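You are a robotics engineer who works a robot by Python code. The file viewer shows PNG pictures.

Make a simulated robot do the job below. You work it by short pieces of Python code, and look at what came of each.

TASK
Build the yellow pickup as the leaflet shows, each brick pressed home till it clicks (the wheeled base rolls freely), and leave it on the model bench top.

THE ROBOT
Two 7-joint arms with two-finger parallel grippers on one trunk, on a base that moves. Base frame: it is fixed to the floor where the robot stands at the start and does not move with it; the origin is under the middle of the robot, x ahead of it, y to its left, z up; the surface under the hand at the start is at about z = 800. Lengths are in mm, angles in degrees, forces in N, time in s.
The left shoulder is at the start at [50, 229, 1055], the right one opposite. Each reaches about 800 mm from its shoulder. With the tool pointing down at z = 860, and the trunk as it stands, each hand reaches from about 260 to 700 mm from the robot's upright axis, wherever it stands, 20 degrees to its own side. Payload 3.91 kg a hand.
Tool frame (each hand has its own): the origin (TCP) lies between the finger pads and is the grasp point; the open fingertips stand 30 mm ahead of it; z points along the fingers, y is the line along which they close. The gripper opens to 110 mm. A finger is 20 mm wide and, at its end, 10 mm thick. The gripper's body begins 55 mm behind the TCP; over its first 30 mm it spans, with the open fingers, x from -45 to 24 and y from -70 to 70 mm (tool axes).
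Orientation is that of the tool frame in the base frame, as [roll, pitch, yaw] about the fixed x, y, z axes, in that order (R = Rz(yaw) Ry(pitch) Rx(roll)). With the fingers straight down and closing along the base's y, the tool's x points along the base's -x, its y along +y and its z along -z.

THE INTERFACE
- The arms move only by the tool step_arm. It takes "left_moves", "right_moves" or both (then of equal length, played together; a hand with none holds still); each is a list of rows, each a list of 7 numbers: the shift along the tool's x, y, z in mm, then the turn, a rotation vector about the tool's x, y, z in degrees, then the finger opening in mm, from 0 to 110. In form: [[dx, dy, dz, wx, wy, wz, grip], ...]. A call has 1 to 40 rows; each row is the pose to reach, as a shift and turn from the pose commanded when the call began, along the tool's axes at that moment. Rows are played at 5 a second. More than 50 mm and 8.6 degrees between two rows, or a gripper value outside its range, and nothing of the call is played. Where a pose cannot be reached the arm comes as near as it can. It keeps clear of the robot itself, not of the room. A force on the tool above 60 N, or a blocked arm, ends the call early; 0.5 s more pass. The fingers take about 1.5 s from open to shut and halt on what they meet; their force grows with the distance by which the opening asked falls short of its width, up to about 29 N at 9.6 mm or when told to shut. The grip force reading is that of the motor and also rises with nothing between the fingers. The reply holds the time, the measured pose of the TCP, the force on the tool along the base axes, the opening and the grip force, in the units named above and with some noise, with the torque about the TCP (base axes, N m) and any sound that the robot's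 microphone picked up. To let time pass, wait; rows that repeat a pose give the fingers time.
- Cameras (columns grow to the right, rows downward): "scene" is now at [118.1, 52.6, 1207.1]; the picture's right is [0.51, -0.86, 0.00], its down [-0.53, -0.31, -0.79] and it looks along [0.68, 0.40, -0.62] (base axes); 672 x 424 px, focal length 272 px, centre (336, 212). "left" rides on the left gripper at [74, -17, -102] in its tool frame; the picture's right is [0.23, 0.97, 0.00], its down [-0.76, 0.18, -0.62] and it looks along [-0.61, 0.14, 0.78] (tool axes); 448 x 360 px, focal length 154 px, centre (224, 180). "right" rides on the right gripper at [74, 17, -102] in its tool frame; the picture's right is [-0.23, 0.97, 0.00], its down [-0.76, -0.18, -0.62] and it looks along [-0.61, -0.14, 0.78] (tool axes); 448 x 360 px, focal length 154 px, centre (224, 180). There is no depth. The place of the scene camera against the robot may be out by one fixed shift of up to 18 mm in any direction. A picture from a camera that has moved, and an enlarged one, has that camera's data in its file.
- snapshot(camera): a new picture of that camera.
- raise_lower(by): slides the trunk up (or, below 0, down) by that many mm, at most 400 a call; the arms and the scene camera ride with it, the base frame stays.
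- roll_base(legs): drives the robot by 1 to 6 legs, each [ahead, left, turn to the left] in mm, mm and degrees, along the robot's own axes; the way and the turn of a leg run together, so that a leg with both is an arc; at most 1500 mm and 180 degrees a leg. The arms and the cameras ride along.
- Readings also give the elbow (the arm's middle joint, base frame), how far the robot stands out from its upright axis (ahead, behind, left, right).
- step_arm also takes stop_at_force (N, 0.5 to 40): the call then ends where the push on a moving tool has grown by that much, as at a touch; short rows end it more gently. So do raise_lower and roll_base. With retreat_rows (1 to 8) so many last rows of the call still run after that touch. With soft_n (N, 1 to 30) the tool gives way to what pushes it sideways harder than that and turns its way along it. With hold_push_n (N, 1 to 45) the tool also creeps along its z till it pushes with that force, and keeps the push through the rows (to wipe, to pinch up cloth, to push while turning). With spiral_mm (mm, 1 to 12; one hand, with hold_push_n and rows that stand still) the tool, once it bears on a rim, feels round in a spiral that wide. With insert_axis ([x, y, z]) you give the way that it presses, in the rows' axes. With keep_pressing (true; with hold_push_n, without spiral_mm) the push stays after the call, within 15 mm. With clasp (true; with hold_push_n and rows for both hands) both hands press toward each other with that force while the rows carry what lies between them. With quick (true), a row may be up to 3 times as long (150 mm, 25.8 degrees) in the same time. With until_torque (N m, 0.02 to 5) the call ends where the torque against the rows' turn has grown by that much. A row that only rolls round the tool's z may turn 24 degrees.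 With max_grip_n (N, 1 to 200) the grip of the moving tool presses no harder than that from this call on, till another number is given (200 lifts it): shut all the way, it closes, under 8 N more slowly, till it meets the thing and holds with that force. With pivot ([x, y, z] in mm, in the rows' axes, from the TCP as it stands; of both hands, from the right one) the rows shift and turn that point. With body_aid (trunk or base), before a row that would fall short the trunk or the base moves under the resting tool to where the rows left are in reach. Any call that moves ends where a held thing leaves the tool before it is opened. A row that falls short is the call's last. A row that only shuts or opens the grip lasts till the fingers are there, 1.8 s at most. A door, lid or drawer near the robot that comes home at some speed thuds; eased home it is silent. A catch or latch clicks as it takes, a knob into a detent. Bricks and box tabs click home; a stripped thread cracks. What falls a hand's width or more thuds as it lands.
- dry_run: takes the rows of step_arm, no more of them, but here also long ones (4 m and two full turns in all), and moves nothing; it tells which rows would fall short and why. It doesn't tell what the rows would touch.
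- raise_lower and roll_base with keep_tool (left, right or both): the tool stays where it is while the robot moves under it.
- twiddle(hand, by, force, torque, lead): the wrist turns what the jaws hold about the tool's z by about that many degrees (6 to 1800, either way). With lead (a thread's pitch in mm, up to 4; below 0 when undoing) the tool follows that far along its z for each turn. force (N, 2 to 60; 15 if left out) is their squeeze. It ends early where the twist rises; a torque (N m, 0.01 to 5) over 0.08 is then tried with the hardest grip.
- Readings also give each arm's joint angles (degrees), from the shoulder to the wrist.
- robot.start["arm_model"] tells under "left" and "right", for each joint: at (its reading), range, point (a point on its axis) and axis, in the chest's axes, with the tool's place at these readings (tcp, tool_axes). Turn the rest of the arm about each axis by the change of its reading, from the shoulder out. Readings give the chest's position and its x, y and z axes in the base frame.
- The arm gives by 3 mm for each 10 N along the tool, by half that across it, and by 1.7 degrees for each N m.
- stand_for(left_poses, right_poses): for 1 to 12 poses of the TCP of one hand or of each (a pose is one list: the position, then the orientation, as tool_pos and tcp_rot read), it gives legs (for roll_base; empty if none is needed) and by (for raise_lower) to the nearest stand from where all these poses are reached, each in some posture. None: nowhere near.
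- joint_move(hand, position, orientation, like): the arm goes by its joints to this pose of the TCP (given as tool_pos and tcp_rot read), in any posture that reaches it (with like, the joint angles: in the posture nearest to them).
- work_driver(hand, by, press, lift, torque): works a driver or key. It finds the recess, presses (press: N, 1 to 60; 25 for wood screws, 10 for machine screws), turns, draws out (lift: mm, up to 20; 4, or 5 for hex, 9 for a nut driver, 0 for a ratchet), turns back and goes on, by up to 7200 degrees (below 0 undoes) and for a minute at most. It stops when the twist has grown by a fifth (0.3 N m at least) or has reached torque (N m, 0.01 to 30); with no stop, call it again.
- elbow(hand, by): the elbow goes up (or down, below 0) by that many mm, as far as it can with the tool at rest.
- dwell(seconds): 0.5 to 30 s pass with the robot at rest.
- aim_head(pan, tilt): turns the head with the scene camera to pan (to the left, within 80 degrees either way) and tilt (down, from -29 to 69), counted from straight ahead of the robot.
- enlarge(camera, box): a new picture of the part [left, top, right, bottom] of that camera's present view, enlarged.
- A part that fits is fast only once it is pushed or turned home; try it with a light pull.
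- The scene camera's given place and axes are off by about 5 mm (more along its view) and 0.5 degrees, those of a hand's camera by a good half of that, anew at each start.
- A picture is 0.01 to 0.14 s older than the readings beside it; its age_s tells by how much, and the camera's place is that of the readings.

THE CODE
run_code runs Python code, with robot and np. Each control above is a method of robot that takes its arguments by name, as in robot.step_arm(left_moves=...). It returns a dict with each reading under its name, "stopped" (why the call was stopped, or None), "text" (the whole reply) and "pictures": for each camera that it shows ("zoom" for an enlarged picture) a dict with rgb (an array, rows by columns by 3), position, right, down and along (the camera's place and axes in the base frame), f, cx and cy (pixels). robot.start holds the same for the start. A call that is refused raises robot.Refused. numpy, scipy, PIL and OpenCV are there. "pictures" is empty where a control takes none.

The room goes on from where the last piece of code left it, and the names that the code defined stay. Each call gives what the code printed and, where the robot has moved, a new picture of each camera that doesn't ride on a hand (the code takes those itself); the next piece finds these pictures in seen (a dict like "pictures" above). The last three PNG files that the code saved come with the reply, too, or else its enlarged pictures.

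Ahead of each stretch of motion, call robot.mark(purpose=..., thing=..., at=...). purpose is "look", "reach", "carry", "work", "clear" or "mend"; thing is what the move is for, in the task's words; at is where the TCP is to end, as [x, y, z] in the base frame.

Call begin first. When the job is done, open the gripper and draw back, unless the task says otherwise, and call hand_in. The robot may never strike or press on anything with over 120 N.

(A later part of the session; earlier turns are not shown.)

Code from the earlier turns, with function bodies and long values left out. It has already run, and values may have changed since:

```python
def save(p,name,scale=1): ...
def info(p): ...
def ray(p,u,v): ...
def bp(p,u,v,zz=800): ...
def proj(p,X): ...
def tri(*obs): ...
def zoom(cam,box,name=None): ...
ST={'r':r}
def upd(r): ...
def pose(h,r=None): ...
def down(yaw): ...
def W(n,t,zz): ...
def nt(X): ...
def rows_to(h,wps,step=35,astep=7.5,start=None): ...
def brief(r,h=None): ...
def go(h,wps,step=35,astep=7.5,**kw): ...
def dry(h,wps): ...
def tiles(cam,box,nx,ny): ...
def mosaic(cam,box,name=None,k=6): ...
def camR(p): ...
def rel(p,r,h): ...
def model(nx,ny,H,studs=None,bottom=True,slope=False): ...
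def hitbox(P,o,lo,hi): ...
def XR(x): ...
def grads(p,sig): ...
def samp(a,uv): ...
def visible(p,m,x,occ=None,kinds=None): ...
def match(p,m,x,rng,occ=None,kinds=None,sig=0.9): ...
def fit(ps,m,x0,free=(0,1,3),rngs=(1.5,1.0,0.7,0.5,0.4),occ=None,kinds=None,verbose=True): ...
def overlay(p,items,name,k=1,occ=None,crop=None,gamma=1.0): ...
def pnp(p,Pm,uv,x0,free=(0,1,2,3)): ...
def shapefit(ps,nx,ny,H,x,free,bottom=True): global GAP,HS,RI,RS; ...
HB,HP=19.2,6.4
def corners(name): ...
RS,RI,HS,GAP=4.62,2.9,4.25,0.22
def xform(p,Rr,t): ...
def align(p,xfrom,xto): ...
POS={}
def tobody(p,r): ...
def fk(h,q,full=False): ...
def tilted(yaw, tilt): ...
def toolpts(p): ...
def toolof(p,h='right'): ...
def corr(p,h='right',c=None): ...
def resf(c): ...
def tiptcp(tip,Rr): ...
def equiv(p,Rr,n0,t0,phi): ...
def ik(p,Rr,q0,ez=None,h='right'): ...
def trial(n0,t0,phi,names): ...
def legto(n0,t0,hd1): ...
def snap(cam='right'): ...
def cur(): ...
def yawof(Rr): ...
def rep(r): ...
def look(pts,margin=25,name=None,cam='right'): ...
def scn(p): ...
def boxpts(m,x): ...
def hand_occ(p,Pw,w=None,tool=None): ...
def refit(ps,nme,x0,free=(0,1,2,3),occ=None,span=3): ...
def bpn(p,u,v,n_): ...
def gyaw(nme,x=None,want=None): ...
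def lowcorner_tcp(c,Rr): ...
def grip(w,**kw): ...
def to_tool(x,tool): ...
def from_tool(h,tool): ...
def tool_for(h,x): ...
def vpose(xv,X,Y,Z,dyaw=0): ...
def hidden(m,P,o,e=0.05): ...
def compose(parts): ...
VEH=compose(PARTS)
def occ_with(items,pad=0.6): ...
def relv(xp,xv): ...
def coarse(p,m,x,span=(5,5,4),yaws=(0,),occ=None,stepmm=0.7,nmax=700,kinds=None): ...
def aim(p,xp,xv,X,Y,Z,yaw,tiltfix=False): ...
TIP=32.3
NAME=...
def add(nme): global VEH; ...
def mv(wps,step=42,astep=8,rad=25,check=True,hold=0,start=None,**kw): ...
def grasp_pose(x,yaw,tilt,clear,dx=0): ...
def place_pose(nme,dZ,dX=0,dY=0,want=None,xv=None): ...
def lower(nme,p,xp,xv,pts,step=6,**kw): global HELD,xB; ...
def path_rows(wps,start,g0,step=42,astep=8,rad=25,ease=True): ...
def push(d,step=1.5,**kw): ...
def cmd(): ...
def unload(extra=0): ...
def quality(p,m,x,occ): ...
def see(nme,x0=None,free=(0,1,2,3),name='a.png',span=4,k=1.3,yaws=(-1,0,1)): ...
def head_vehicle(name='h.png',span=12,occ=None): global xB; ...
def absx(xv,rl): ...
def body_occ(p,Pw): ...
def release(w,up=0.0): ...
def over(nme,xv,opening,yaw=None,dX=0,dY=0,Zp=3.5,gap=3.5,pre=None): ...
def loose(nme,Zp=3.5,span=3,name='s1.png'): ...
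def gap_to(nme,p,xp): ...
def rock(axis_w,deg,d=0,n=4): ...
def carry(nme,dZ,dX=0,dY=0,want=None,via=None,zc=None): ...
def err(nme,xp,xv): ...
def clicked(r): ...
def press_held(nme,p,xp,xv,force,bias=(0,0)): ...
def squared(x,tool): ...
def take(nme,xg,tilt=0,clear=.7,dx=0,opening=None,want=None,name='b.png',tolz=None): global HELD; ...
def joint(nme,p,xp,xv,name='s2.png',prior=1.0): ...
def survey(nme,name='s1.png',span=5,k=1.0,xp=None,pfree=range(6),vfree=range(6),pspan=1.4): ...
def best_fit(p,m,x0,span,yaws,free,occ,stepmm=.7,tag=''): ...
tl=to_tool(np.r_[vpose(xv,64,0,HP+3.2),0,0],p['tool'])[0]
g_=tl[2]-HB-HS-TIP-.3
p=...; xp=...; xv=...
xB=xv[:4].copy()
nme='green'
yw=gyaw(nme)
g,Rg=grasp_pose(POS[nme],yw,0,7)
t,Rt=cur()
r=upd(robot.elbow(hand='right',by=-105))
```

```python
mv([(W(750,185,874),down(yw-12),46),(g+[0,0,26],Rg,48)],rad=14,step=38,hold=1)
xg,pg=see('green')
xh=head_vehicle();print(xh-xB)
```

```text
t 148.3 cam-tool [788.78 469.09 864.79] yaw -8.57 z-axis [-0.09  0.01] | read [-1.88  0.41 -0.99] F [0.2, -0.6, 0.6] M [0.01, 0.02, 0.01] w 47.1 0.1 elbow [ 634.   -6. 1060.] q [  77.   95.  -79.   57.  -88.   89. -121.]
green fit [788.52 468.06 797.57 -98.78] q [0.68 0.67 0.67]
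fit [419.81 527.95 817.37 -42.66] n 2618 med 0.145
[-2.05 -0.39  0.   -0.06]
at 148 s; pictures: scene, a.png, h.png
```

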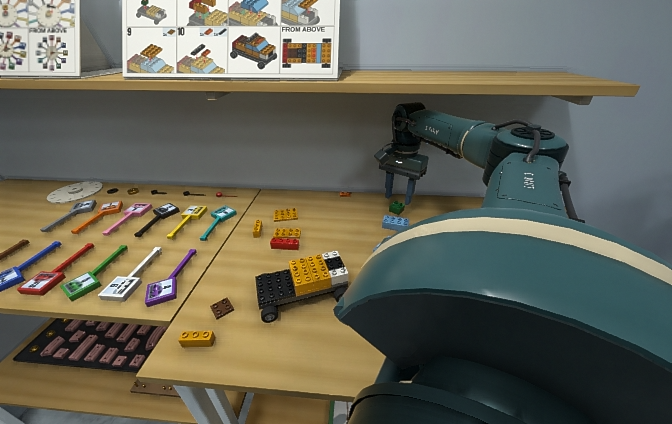

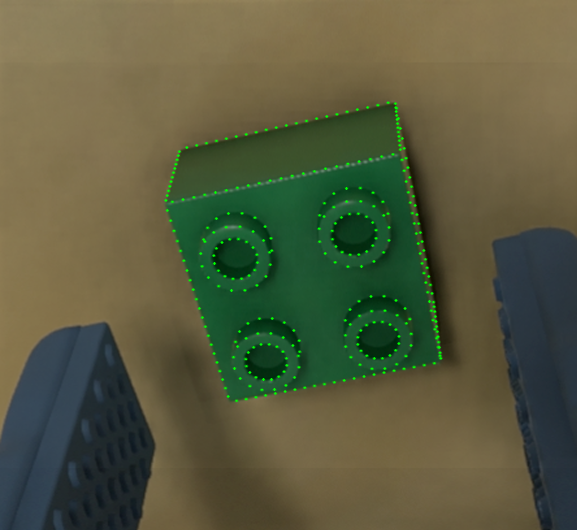

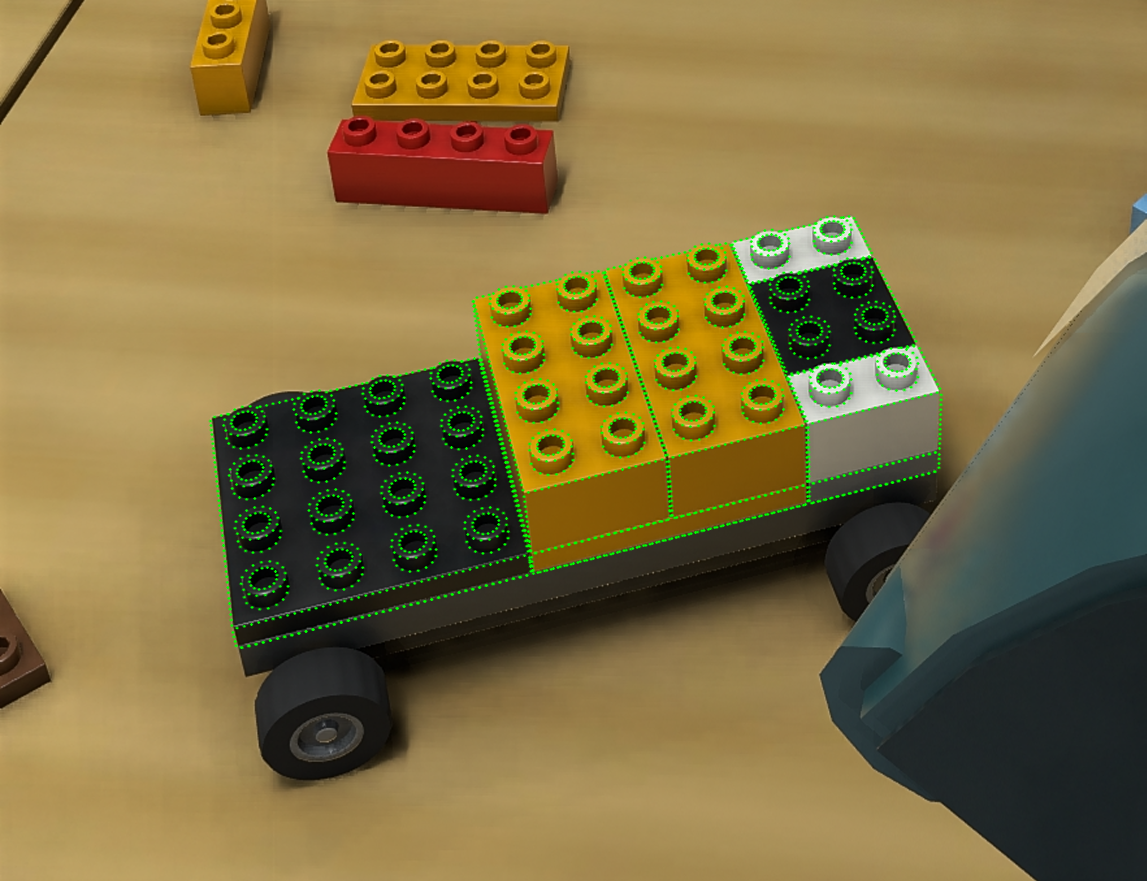

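```python
def settle_press(nme,p,xp,xv,force,pts,bias=(0,0),pfree=(0,1,2,3),tol=.9):
    lower(nme,p,xp,xv,pts,hold=1,step=6)
    p,xp,xv=survey(nme,span=2.8,pfree=pfree);xp,xv=joint(nme,p,xp,xv);e=ST['e']
    if max(abs(e[0]-bias[0]),abs(e[1]-bias[1]))>tol and max(abs(e[0]),abs(e[1]))<3.5 and e[2]>4.4:
        lower(nme,p,xp,xv,[(*bias,5.1)],hold=1,step=1.5)
        p,xp,xv=survey(nme,span=2.1,pfree=pfree);xp,xv=joint(nme,p,xp,xv);e=ST['e']
    if max(abs(e[0]-bias[0]),abs(e[1]-bias[1]))<=tol and e[2]>3.8 and force:
        r=press_held(nme,p,xp,xv,force,bias=bias)
        p,xp,xv=survey(nme,span=4,pfree=pfree);xp,xv=joint(nme,p,xp,xv)
    return p,xp,xv
x3=take('green',xg,clear=7,opening=44)
xB=np.array([421.6,528.6,817.3,-42.55])
t,Rt=cur();n_,t_,_=nt(t)
carry('green',15,0,via=[(W(n_-6,t_+4,874),0),(W(780,250,878),.4),(W(675,362,898),.85)])
p,xp,xv=survey('green',pfree=(0,1,2,3));e=ST['e']
if abs(e[0])<4 and abs(e[1])<4 and ST['q']>.45:
    p,xp,xv=settle_press('green',p,xp,xv,14,[(0,0,5.6)])
```

```text
t 149.5 cam-tool [788.78 467.21 836.28] yaw -8.80 z-axis [0.14 0.19] | read [-1.58  0.09 -0.78] F [-0.5, -0.3, 0.0] M [-0.01, 0.0, -0.02] w 44.6 0.0 elbow [ 634.   -7. 1058.] q [  74.   95.  -83.   58.  -84.   83. -121.]
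green fit [788.56 466.95 798.02 -99.13] q [0.68 0.69 0.68]
before grip: piece in tool [ 0.24 -0.43 38.26] tips above underside 5.95
t 150.2 cam-tool [789.23 467.36 835.81] yaw -9.19 z-axis [0.28 0.26] | read [-2.03 -0.16 -0.21] F [-0.2, -0.5, -0.1] M [0.04, 0.01, 0.0] w 30.5 29.4 elbow [ 634.   -7. 1058.] q [  74.   95.  -83.   58.  -84.   83. -120.]
green fit [789.11 467.18 797.31 -99.19   0.     0.3 ] q [0.62 0.63 0.63]
fit [789.34 467.11 797.27 -98.97   0.63   0.24] n 257 med 0.045
held [ 0.24 -0.4  38.5 ]
t 153.7 cam-tool [385.44 558.41 891.09] yaw -42.37 z-axis [ 0.07 -0.49] | read [-0.44  1.49  0.91] F [-0.2, 0.2, -0.9] M [0.02, 0.02, 0.0] w 30.5 29.1 elbow [ 659.   72. 1050.] q [ 80.  79. -74. 125. -88.  97.  -4.]
vehicle fit [420.75 527.59 817.   -42.62   0.13  -0.1 ] q [0.52 0.53 0.53]
piece fit [ 384.87  558.18  853.02 -132.08    0.15   -0.31] q [0.68 0.68 0.68]
  in tool [ 0.53 -0.35 38.06]
green error [ 0.93 -1.7  16.93  0.54  0.04 -0.45]
t 154.9 cam-tool [387.01 562.01 878.03] yaw -42.84 z-axis [ 0.17 -0.45] | read [-2.51  0.29  0.67] F [-0.2, 0.4, -0.3] M [-0.03, -0.01, 0.03] w 30.5 28.6 elbow [ 657.   73. 1045.] q [ 79.  79. -75. 124. -89.  95.  -4.]
vehicle fit [422.02 529.09 816.23 -42.61   0.4    0.12] q [0.52 0.53 0.53]
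piece fit [ 386.52  561.77  839.87 -132.53    0.2    -0.22] q [0.69 0.69 0.69]
  in tool [ 0.48 -0.36 38.16]
green error [-0.31  0.19  4.36  0.08  0.3  -0.59]
joint n [254, 564, 39, 1985] in tool [ 0.53 -0.34 37.87] green error [-0.39  0.23  4.71  0.05  0.52 -0.65]
t 156.2 cam-tool [385.93 562.64 877.45] yaw -42.74 z-axis [ 0.52 -0.14] | read [-1.03  1.66  0.65] F [-1.4, -1.7, 23.7] M [-0.18, -0.16, -0.06] w 30.5 28.5 elbow [ 660.   77. 1044.] q [ 78.  79. -75. 124. -90.  95.  -4.]
vehicle fit [421.29 529.52 816.24 -42.53   0.22   0.05] q [0.53 0.53 0.53]
piece fit [ 385.74  562.48  839.25 -132.38    0.54    0.18] q [0.72 0.72 0.72]
  in tool [ 0.35 -0.41 38.2 ]
green error [-0.48  0.34  3.74  0.13  0.62 -0.08]
joint n [252, 544, 37, 1949] in tool [ 0.47 -0.36 37.88] green error [-0.66  0.4   4.15  0.13  0.64 -0.05]
at 156 s; pictures: scene, b.png, s1.png, s2.png
```

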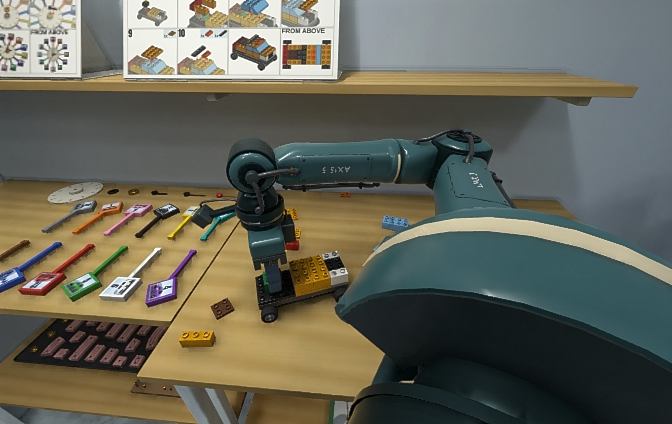

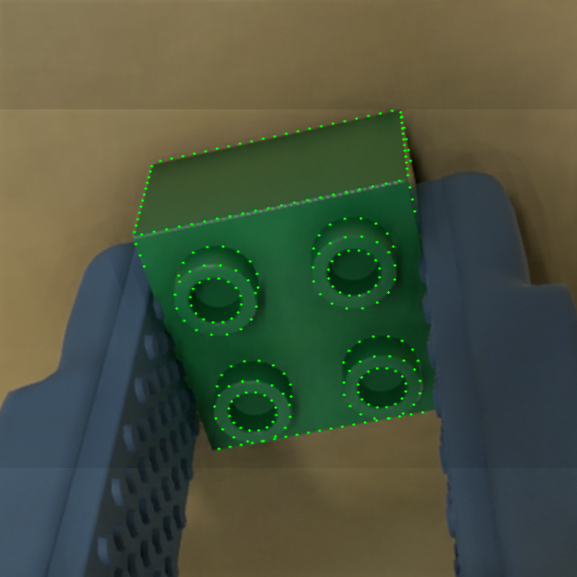

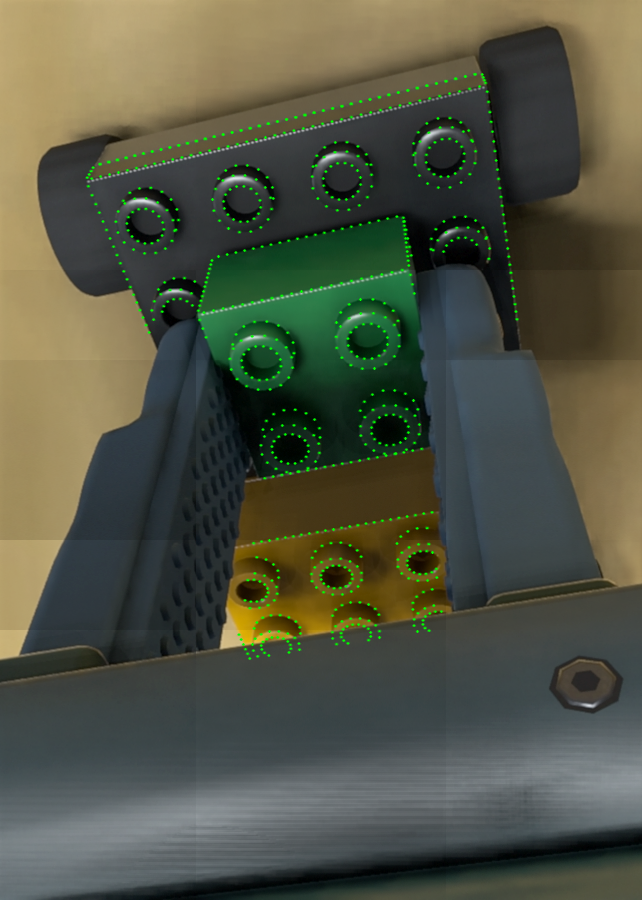

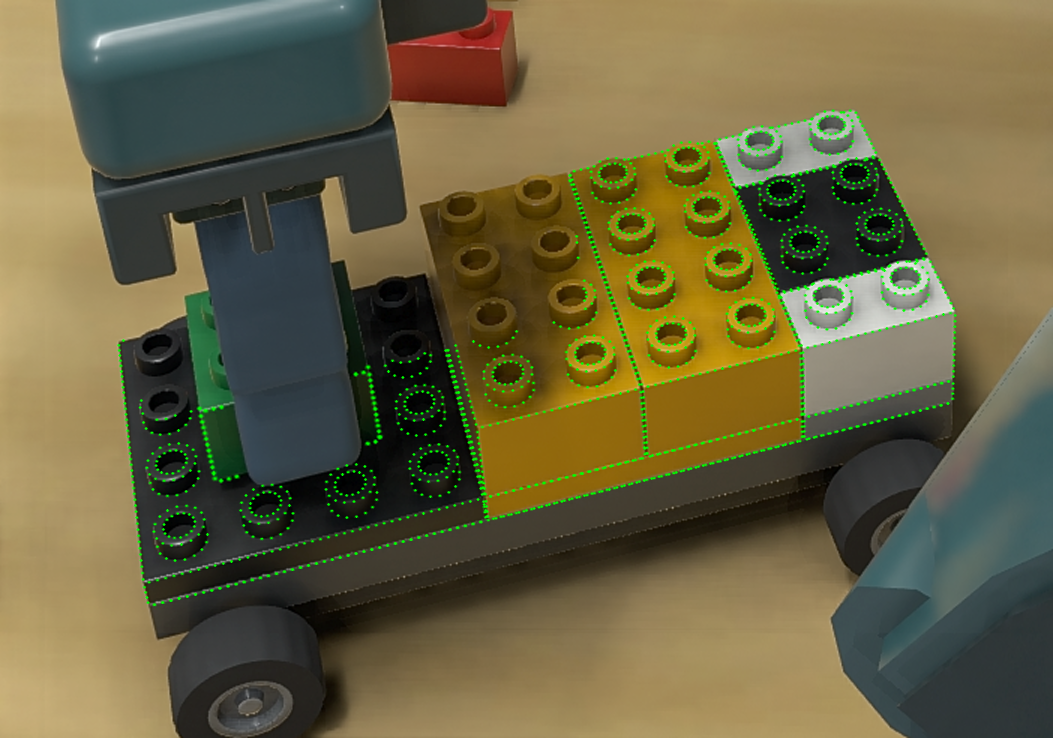

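```python
robot.mark(purpose='mend',thing=NAME['green'],at=(cur()[0]-[0,0,4]).tolist())
xB=xv[:4].copy();HELD=to_tool(xp,p['tool'])
push(-(.41*ST['r']['right_wrist_force'][2]+1.2),step=3.5)
p,xp,xv=survey('green',span=2.8,pfree=(0,1,2,3));xp,xv=joint('green',p,xp,xv)
```

```text
t 157.3 cam-tool [387.22 561.95 879.21] yaw -42.75 z-axis [ 0.18 -0.52] | read [-2.42  1.85  0.79] F [0.0, -0.5, 0.5] M [-0.02, 0.0, -0.02] w 30.5 29.5 elbow [ 660.   73. 1046.] q [ 78.  79. -75. 124. -89.  95.  -4.]
vehicle fit [422.86 529.45 817.88 -42.54   0.29   0.05] q [0.54 0.54 0.55]
piece fit [ 386.82  561.53  841.05 -132.42    0.67   -0.35] q [0.74 0.74 0.73]
  in tool [ 0.33 -0.41 38.16]
green error [-0.27 -0.62  3.95  0.12  0.71 -0.65]
joint n [252, 549, 44, 1996] in tool [ 0.48 -0.38 37.89] green error [-0.46 -0.56  4.27  0.13  0.64 -0.62]
at 157 s; pictures: scene, s1.png, s2.png
```

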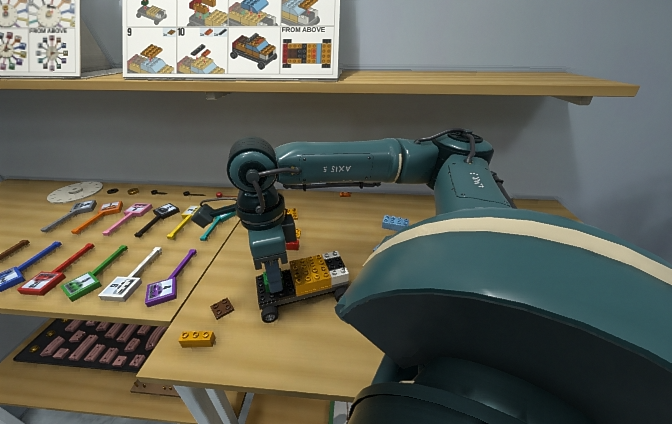

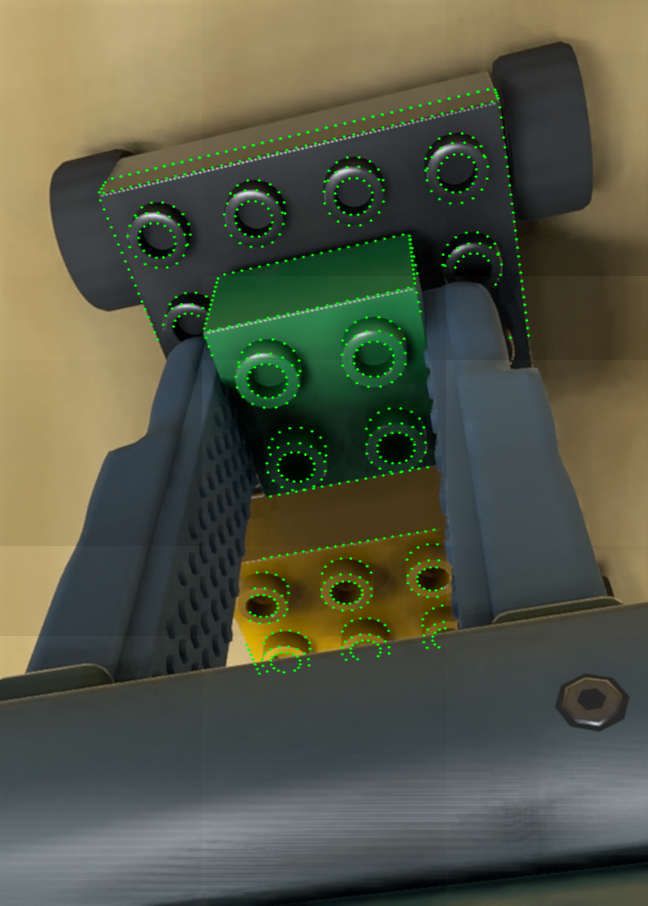

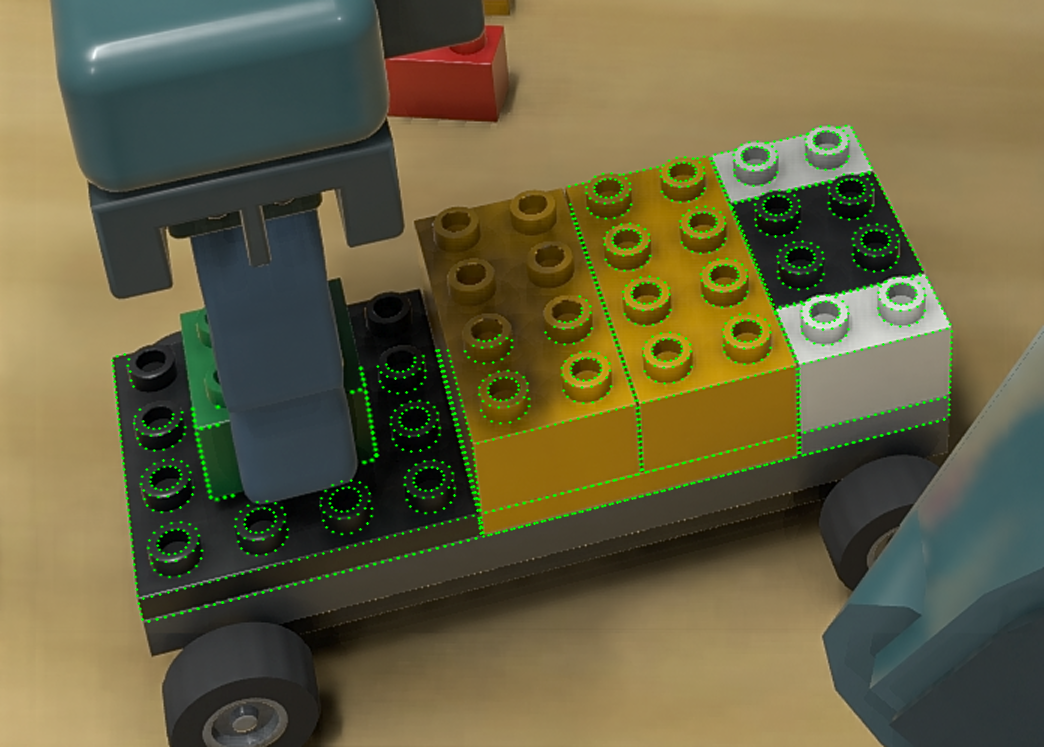

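```python
lower('green',p,xp,xv,[(.15,0,5.0)],hold=2,step=1.5)
p,xp,xv=survey('green',span=2.1,pfree=(0,1,2,3));xp,xv=joint('green',p,xp,xv);e=ST['e']
if max(abs(e[0]),abs(e[1]))<.45:
    r=lower('green',p,xp,xv,[(.1,0,1.5)],step=1.2,hold=1)
    p,xp,xv=survey('green',span=2.1,pfree=(0,1,2,3));xp,xv=joint('green',p,xp,xv);e=ST['e']
    if e[2]<3.8:
        r=push(1.5+.41*14,step=2.2)
        p,xp,xv=survey('green',span=3,pfree=(0,1,2,3));xp,xv=joint('green',p,xp,xv)
```

```text
t 158.0 cam-tool [388.13 560.53 880.02] yaw -42.66 z-axis [ 0.02 -0.46] | read [-1.33  1.87 -1.02] F [0.4, -0.7, 0.3] M [0.03, 0.01, 0.0] w 30.5 29.2 elbow [ 660.   71. 1045.] q [ 78.  79. -75. 124. -89.  95.  -4.]
vehicle fit [422.28 527.94 817.38 -42.49   0.16   0.2 ] q [0.51 0.52 0.51]
piece fit [ 387.61  560.16  841.89 -132.31    0.49   -0.44] q [0.73 0.74 0.74]
  in tool [ 0.35 -0.41 38.14]
green error [ 0.59  0.42  5.15  0.18  0.66 -0.57]
joint n [253, 590, 42, 2000] in tool [ 0.56 -0.33 37.79] green error [ 0.35  0.51  5.54  0.19  0.58 -0.58]
at 158 s; pictures: scene, s1.png, s2.png
```

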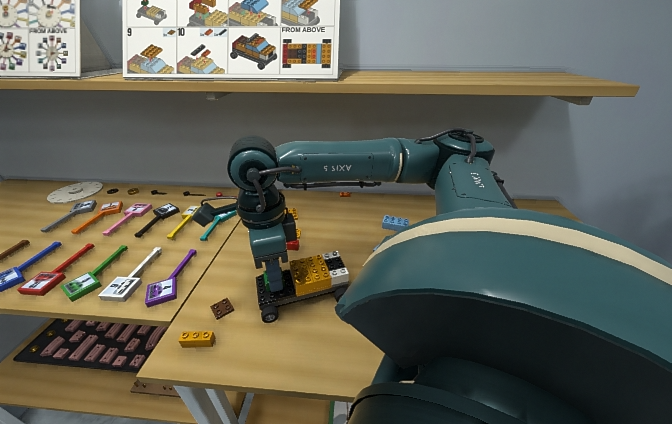

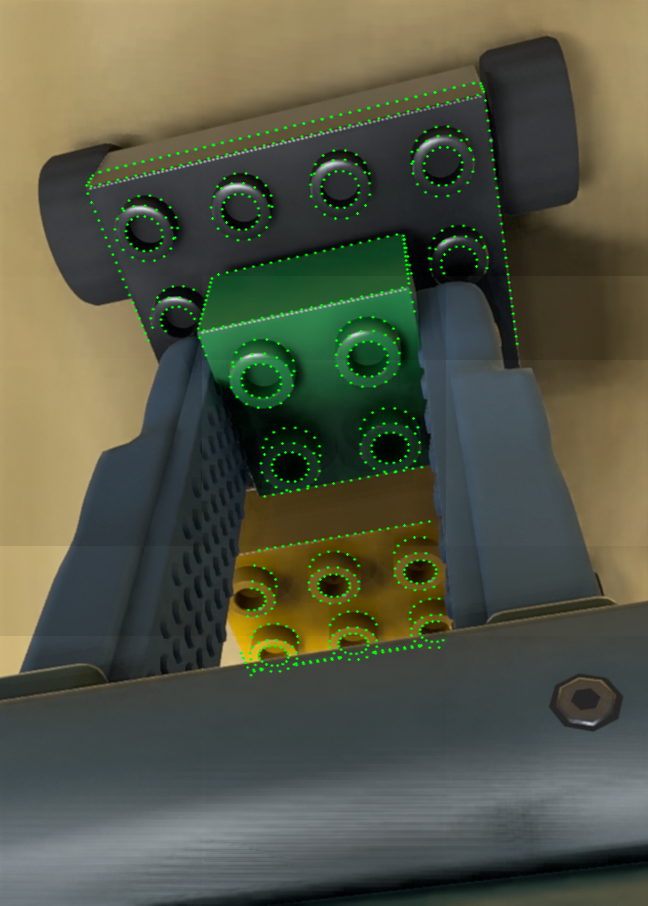

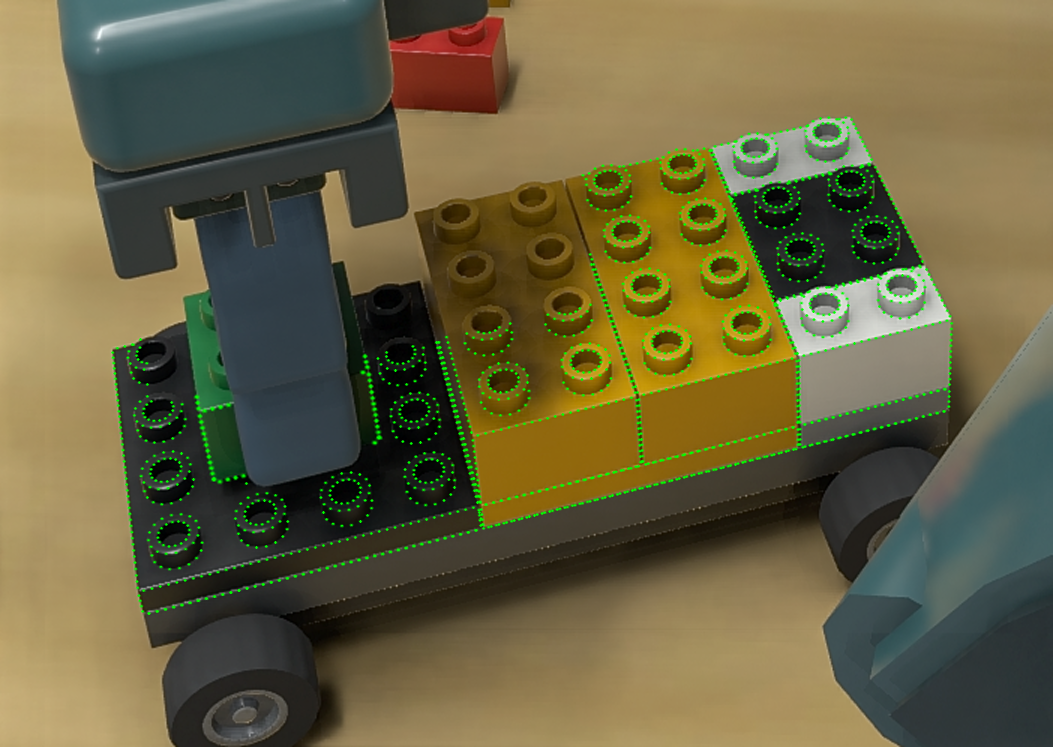

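```python
r=lower('green',p,xp,xv,[(.1,0,4.6),(.1,-.05,2.3)],step=1.2,hold=1)
p,xp,xv=survey('green',span=2.1,pfree=(0,1,2,3));xp,xv=joint('green',p,xp,xv);e=ST['e']
if e[2]<3.8:
    robot.mark(purpose='work',thing=NAME['green'],at=(cur()[0]-[0,0,3]).tolist())
    r=push(2.3+.41*14,step=2.2)
    p,xp,xv=survey('green',span=3,pfree=(0,1,2,3));xp,xv=joint('green',p,xp,xv)
```

```text
t 158.9 cam-tool [387.44 561.   878.91] yaw -43.15 z-axis [ 0.16 -0.44] | read [-2.54 -0.1  -1.31] F [0.4, 0.7, 1.9] M [-0.01, -0.04, 0.04] w 30.5 29.2 elbow [ 660.   71. 1046.] q [ 78.  79. -75. 124. -89.  95.  -4.]
vehicle fit [422.34 528.58 818.13 -42.47   0.28   0.1 ] q [0.54 0.54 0.54]
piece fit [ 387.03  560.64  840.74 -132.85    0.53   -0.28] q [0.71 0.72 0.71]
  in tool [ 0.34 -0.4  38.17]
green error [ 0.26 -0.08  3.33 -0.38  0.63 -0.56]
joint n [253, 549, 42, 1986] in tool [ 0.5  -0.34 37.86] green error [ 0.06  0.    3.72 -0.38  0.59 -0.52]
t 160.2 cam-tool [386.03 561.99 874.21] yaw -43.06 z-axis [0.04 0.02] | read [-0.53  0.21 -0.11] F [-1.1, -0.3, 13.0] M [0.03, 0.03, 0.05] w 30.5 29.2 elbow [ 659.   73. 1047.] q [ 78.  79. -75. 124. -90.  94.  -4.]
  STOP: None | ['heard: click']
vehicle fit [420.83 529.89 817.   -42.44   0.29   0.16] q [0.53 0.53 0.53]
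piece fit [ 385.52  561.99  836.18 -132.64    0.13   -0.02] q [0.67 0.69 0.68]
  in tool [ 0.38 -0.38 38.02]
green error [ 0.25 -0.04 -0.16 -0.17  0.38 -0.26]
joint n [254, 574, 34, 1886] in tool [ 0.35 -0.43 37.81] green error [ 0.24 -0.06  0.12 -0.32  0.76 -0.37]
at 160 s; pictures: scene, s1.png, s2.png
```

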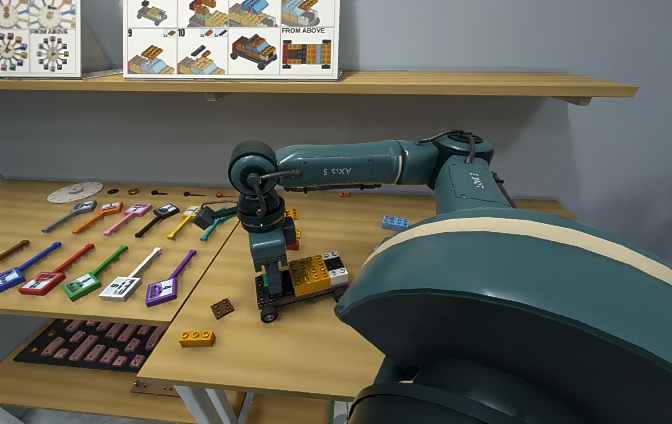

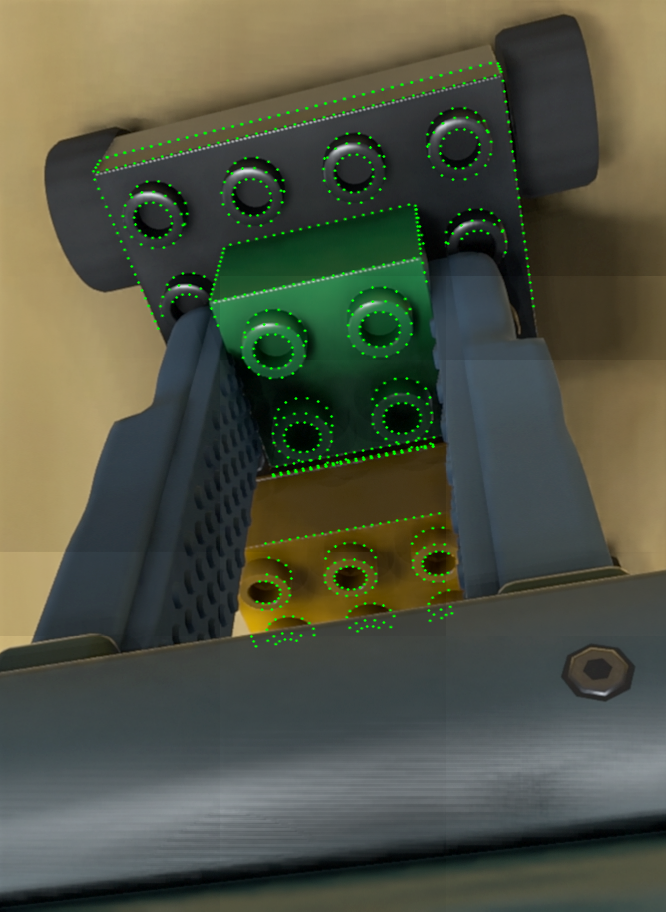

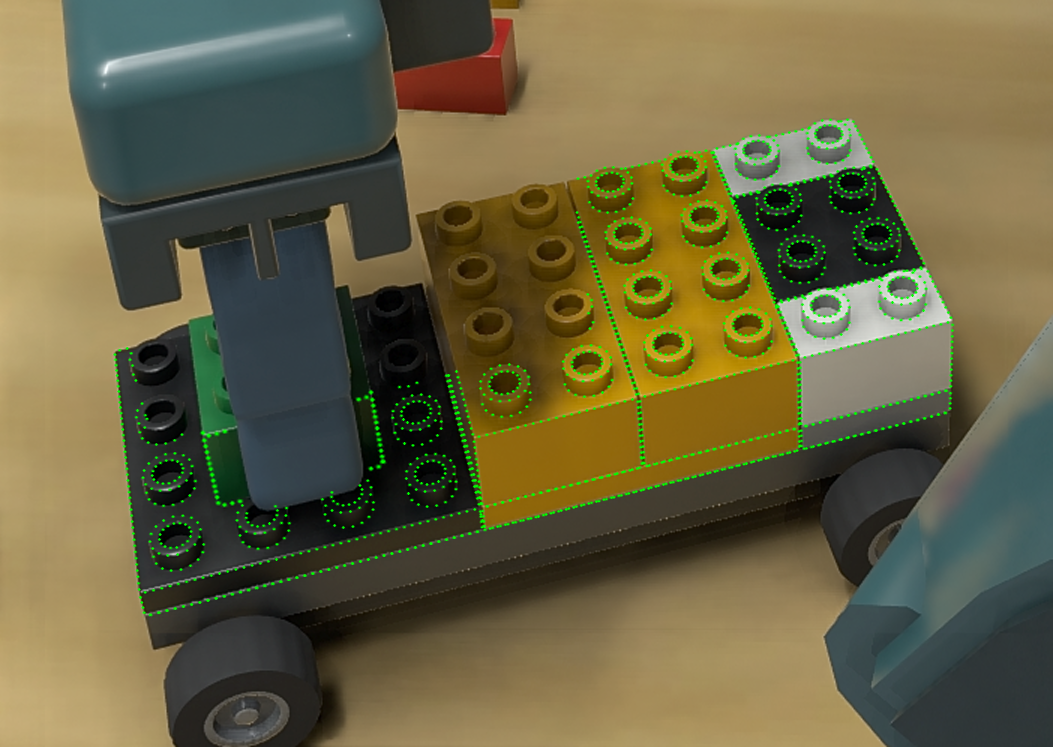

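```python
add('green');xB=xv[:4].copy()
robot.mark(purpose='clear',thing=NAME['green'],at=(cur()[0]+[0,0,28]).tolist())
release(42)
nme='brown';yw=gyaw(nme);g,Rg=grasp_pose(POS[nme],yw,0,.8)
robot.mark(purpose='reach',thing=NAME[nme],at=g.tolist())
t,Rt=cur()
mv([(t+[0,0,28],Rt,44),(np.array([*(t+(g-t)*.8)[:2],897]),down(yw-4),48),(g+[0,0,20],Rg,48)],rad=14,step=32,hold=1)
xg,pg=see(nme)
```

```text
t 161.1 cam-tool [386.59 561.9  872.93] yaw -43.20 z-axis [ 0.28 -0.48] | read [-1.29 -0.    0.57] F [0.2, 0.2, -0.2] M [0.01, -0.02, -0.01] w 42.6 0.0 elbow [ 664.   75. 1043.] q [ 78.  79. -75. 125. -90.  94.  -4.]
t 163.2 cam-tool [321.99 631.36 852.23] yaw -21.49 z-axis [-0.13  0.16] | read [-3.49  2.04 -0.23] F [0.9, 0.6, 0.4] M [0.02, -0.04, 0.0] w 47.7 0.1 elbow [ 662.  172. 1027.] q [ 80.  60. -80. 113. -94.  93. -18.]
brown fit [323.13 632.44 797.41 -21.22] q [0.6 0.6 0.6]
at 163 s; pictures: scene, a.png
```

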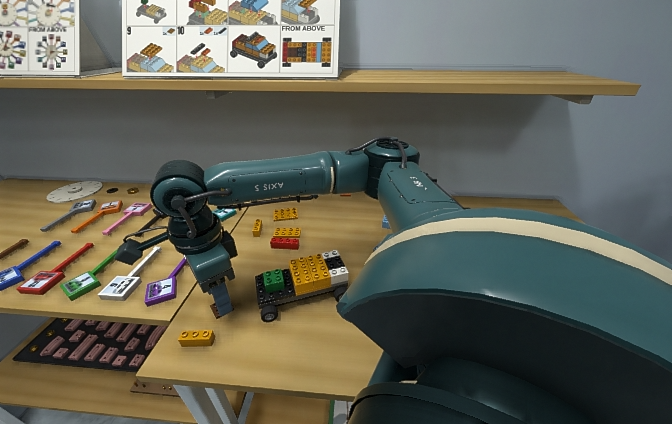

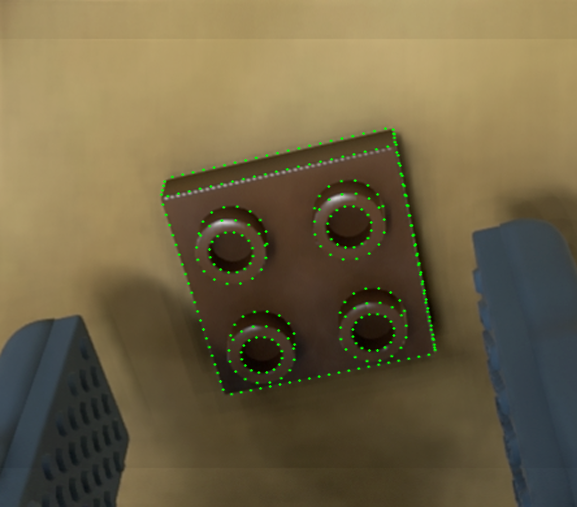

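```python
import io,contextlib
def meas(nme,span=2.8,pfree=(0,1,2,3),prior=1.0):
    with contextlib.redirect_stdout(io.StringIO()):
        p,xp,xv=survey(nme,span=span,pfree=pfree);e0=ST['e'].copy();q=ST['q'];xp,xv=joint(nme,p,xp,xv,prior=prior)
    print('   ',nme,'hand',e0[:4],'joint',ST['e'],'q %.2f'%q,'in tool',to_tool(xp,p['tool'])[0]);return p,xp,xv
def rep(r):
    t,Rt=cur();zt=Rt.apply([0,0,1])
    print('t',r['time_s'],'tcp',np.round(t,1),'yaw %.1f'%yawof(Rt),'z',np.round(np.degrees(zt[:2]),1),'F',r['right_wrist_force'],'M',r['right_moment'],'w',r['right_grip_width'],'elbow',np.round(nt(np.array(r['right_elbow']))),'q6,7',r['right_joint angles'][5:])
    extra=[l for l in r['text'].split('\n') if not any(l.startswith(k) for k in ['time_s','left_','right_','trunk tr','robot x','stands','chest','head pan','at ','right joints allow'])]
    if r['stopped'] or extra: print('  >>>',extra)
def seat(nme,p,xp,xv,force,pts,bias=(0,0),pfree=(0,1,2,3)):
    if pts:
        lower(nme,p,xp,xv,pts,hold=1,step=6);p,xp,xv=meas(nme,pfree=pfree)
    e=ST['e'];off=lambda e:max(abs(e[0]-bias[0]),abs(e[1]-bias[1]))
    if off(e)>3.5 or e[2]<3.9: return p,xp,xv
    if off(e)>1.0:
        lower(nme,p,xp,xv,[(*bias,5.1)],hold=1,step=1.5);p,xp,xv=meas(nme,2.1,pfree);e=ST['e']
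    if off(e)>1.0: return p,xp,xv
    lower(nme,p,xp,xv,[(*bias,min(4.7,e[2])),(*bias,2.3)],step=1.3,hold=1);p,xp,xv=meas(nme,2.1,pfree);e=ST['e']
    if max(abs(e[0]),abs(e[1]))<.45 and e[2]<4.0 and force:
        robot.mark(purpose='work',thing=NAME[nme],at=(cur()[0]-[0,0,3.5]).tolist())
        Fz=ST['r']['right_wrist_force'][2]
        push(e[2]+.41*(force-max(Fz,0)),step=2.4);p,xp,xv=meas(nme,4,pfree)
    return p,xp,xv
x3=take('brown',xg,clear=.9,opening=44,tolz=.9)
xB=np.array([421.6,529.3,817.3,-42.5])
carry('brown',15,0)
p,xp,xv=survey('brown',pfree=(0,1,2,3));e=ST['e']
if abs(e[0])<4 and abs(e[1])<4 and ST['q']>.45:
    p,xp,xv=seat('brown',p,xp,xv,14,[(0,0,5.6)])
```

```text
t 164.4 tcp [321.5 632.6 829.9] yaw -20.9 z [-0.2  0.2] F [-0.7, 0.0, 0.0] M [0.04, 0.03, 0.01] w 44.0 elbow [ 663.  176. 1019.] q6,7 [90.4, -19.3]
brown fit [321.73 632.4  796.42 -21.16] q [0.57 0.56 0.56]
before grip: piece in tool [-0.42 -0.17 33.44] tips above underside 1.09
t 165.2 tcp [320.8 633.  830.5] yaw -21.0 z [-0.  -0.2] F [-0.7, -1.3, -0.2] M [0.01, -0.03, -0.01] w 30.8 elbow [ 660.  172. 1021.] q6,7 [90.6, -19.3]
brown fit [321.3  632.21 796.8  -21.01  -0.16   0.  ] q [0.64 0.64 0.63]
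fit [321.47 632.15 796.64 -20.76   0.1   -0.55] n 237 med 0.047
held [-0.74 -0.46 33.73]
t 167.3 tcp [385.6 561.3 904.7] yaw -42.7 z [ 0.3 -0.1] F [-0.3, 0.2, -0.5] M [-0.01, 0.02, -0.03] w 30.8 elbow [ 662.   74. 1048.] q6,7 [98.6, -3.7]
vehicle fit [421.03 527.84 818.03 -42.61   0.05  -0.13] q [0.54 0.54 0.54]
piece fit [385.87 560.49 871.3  -42.55   0.1   -0.26] q [0.72 0.72 0.72]
  in tool [-0.53 -0.46 33.39]
brown error [ 0.15  0.27 14.99  0.06  0.03 -0.11]
t 168.4 tcp [385.9 562.6 894.3] yaw -42.5 z [0.3 0. ] F [-0.3, -0.1, -0.6] M [0.05, 0.01, 0.01] w 30.8 elbow [ 661.   73. 1044.] q6,7 [97.2, -3.9]
    brown hand [0.54 0.31 5.96 0.11] joint [0.19 0.44 6.54 0.13 0.07 0.06] q 0.72 in tool [-0.24 -0.35 32.93]
t 169.6 tcp [385.7 562.4 892.7] yaw -42.6 z [ 0.2 -0. ] F [-0.2, 0.4, 2.6] M [0.01, 0.0, -0.06] w 30.8 elbow [ 658.   73. 1046.] q6,7 [96.8, -3.8]
    brown hand [ 0.15 -0.05  3.41  0.22] joint [-0.12  0.04  3.86  0.22  0.25  0.17] q 0.70 in tool [-0.19 -0.31 32.85]
t 170.6 tcp [385.4 562.6 889.8] yaw -42.7 z [0.3 0. ] F [-1.0, -0.5, 14.5] M [-0.14, 0.0, -0.05] w 30.8 elbow [ 662.   77. 1046.] q6,7 [96.1, -3.8]
  >>> ['heard: click']
    brown hand [-0.    0.    0.16  0.17] joint [-0.13  0.06  0.34  0.21  0.51  0.37] q 0.73 in tool [-0.14 -0.3  32.85]
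at 171 s; pictures: scene, b.png, s1.png, s2.png
```

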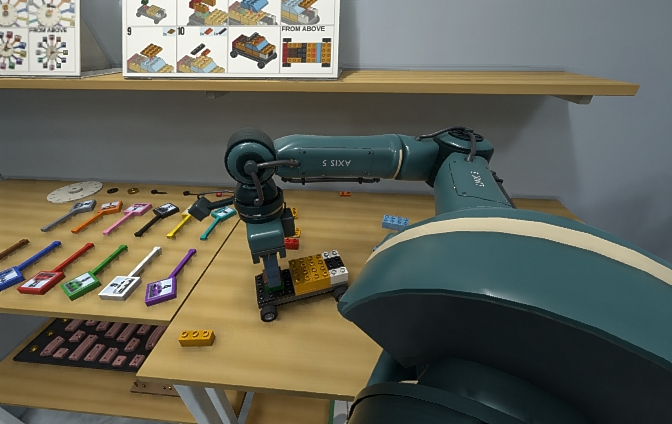

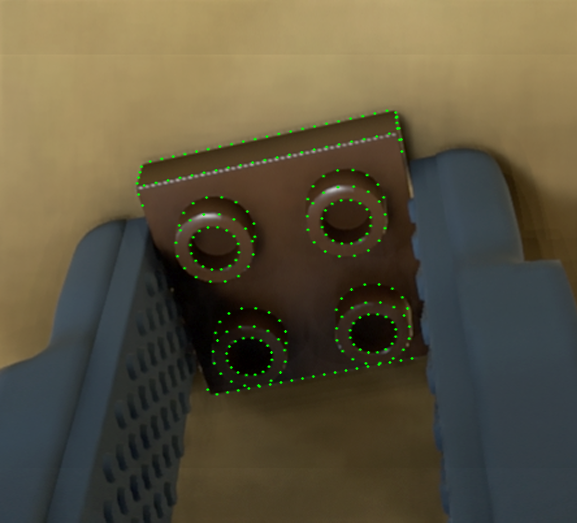

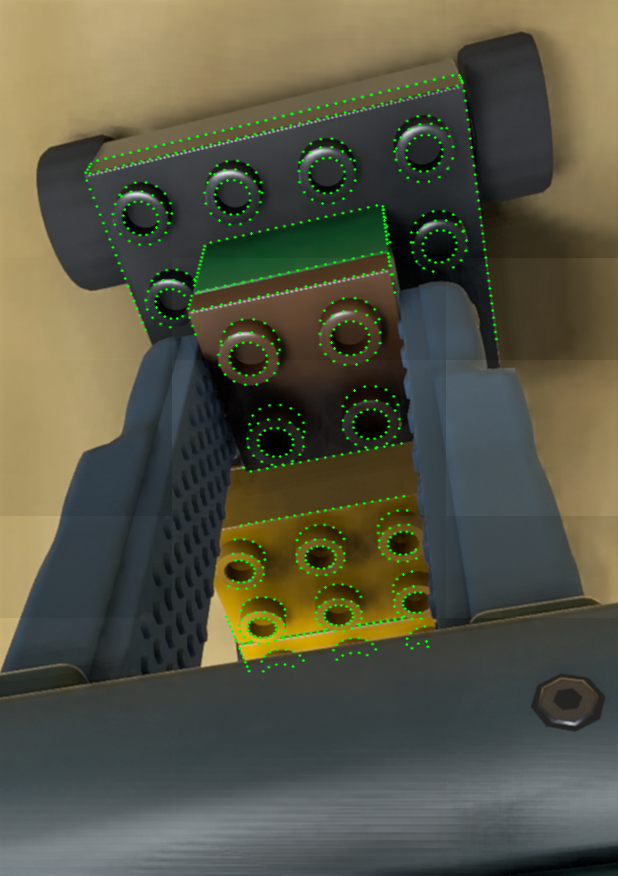

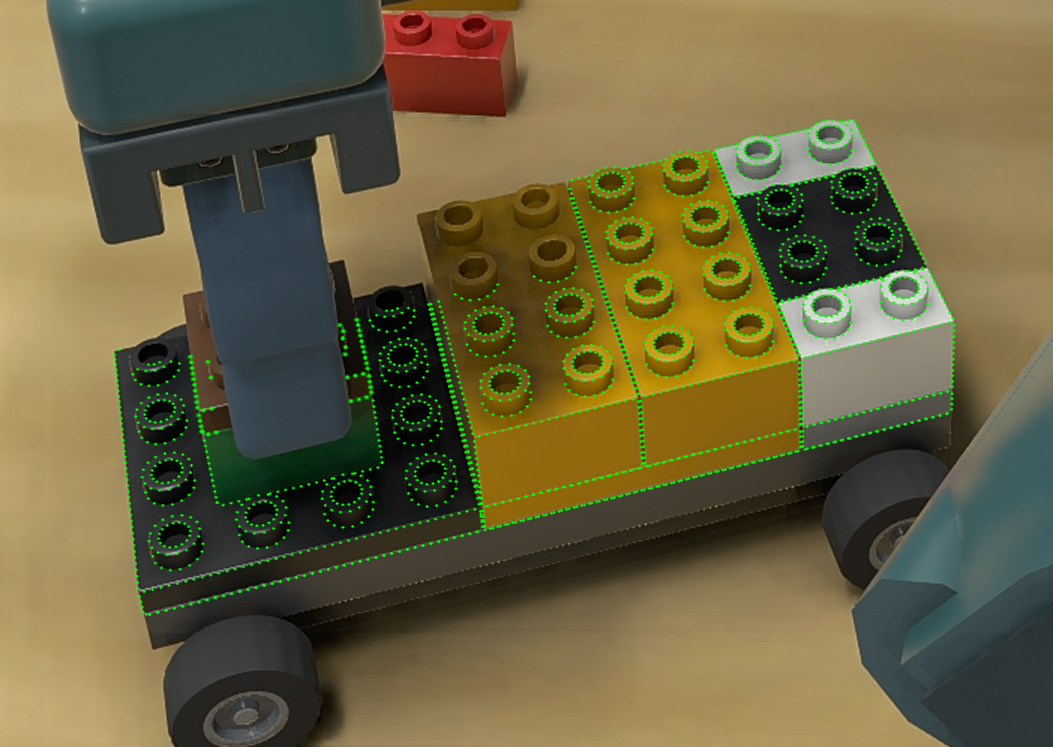

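```python
add('brown');xB=xv[:4].copy()
robot.mark(purpose='clear',thing=NAME['brown'],at=(cur()[0]+[0,0,20]).tolist())
release(42)
nme='y13a';yw=gyaw(nme);g,Rg=grasp_pose(POS[nme],yw,0,15.2,-4)
robot.mark(purpose='reach',thing=NAME[nme],at=g.tolist())
t,Rt=cur()
mv([(t+[0,0,18],Rt,44),(np.array([*(t+(g-t)*.75)[:2],900]),down(yw-12),62),(g+[0,0,18],Rg,64)],rad=12,step=32,hold=1)
xg,pg=see(nme)
```

```text
t 171.5 tcp [385.1 562.1 889.6] yaw -42.7 z [ 0.3 -0.1] F [-0.2, 0.2, 1.2] M [0.05, -0.01, 0.0] w 41.4 elbow [ 662.   77. 1046.] q6,7 [96.3, -3.5]
t 174.8 tcp [255.2 614.3 862.9] yaw 30.6 z [-0.2  0.2] F [-0.3, -0.6, 0.1] M [0.02, -0.01, 0.0] w 63.5 elbow [ 653.  217. 1025.] q6,7 [94.8, -57.4]
y13a fit [260.17 617.47 797.09 -59.21] q [0.64 0.63 0.62]
at 175 s; pictures: scene, a.png
```

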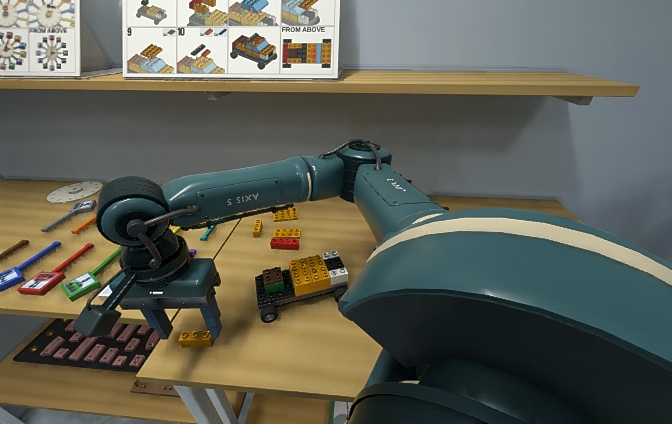

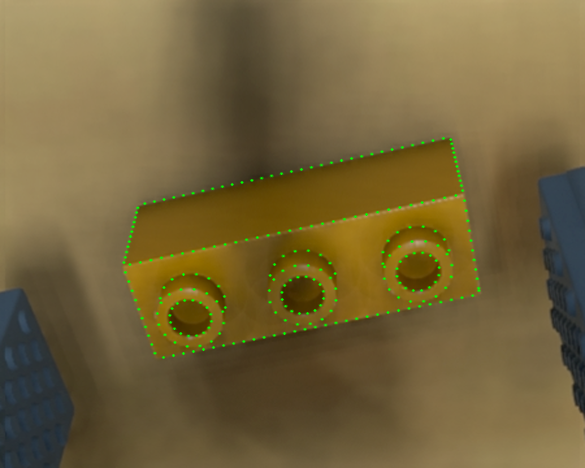

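```python
x3=take('y13a',xg,clear=15.2,dx=-4.5,opening=58,tolz=.6)
xB=np.array([421.2,528.8,817.5,-42.55])
carry('y13a',30,-2.5,-4,want=47.5)
p,xp,xv=survey('y13a',pfree=range(6));xp,xv=joint('y13a',p,xp,xv,prior=.3)
```

```text
t 175.8 tcp [255.  614.  844.2] yaw 30.6 z [-0.2  0.2] F [-0.4, -0.3, 0.0] M [-0.01, 0.0, 0.02] w 58.5 elbow [ 654.  212. 1022.] q6,7 [92.8, -58.0]
y13a fit [258.93 616.33 796.79 -59.15] q [0.6  0.6  0.61]
before grip: piece in tool [-4.59 -0.2  47.37] tips above underside 15.07
t 176.8 tcp [256.1 615.5 844.4] yaw 31.0 z [-0.1  0.3] F [-0.4, -0.5, 0.1] M [0.0, 0.0, 0.0] w 46.8 elbow [ 656.  215. 1016.] q6,7 [92.8, -58.4]
y13a fit [260.08 617.7  797.76 -58.97   0.     0.28] q [0.58 0.59 0.58]
fit [260.33 617.65 797.95 -59.14   0.89  -0.26] n 218 med 0.043
held [-4.51 -0.36 46.64]
t 179.1 tcp [368.3 533.5 913.2] yaw 47.3 z [ 0.  -0.2] F [0.3, -0.2, 0.1] M [-0.02, 0.0, -0.03] w 46.8 elbow [ 657.   64. 1050.] q6,7 [99.4, -88.1]
vehicle fit [422.13 532.06 817.15 -42.65   0.2    0.13] q [0.52 0.52 0.52]
piece fit [371.48 536.26 867.18 -42.73   0.28  -0.28] q [0.72 0.73 0.73]
  in tool [-4.29 -0.3  45.99]
y13a error [-0.21 -7.05 30.85 -0.08  0.06 -0.4 ]
joint n [219, 1373, 216, 1938] in tool [-4.32 -0.28 45.95] y13a error [-0.23 -7.04 30.87 -0.09  0.26 -0.39]
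at 179 s; pictures: scene, b.png, s1.png, s2.png
```

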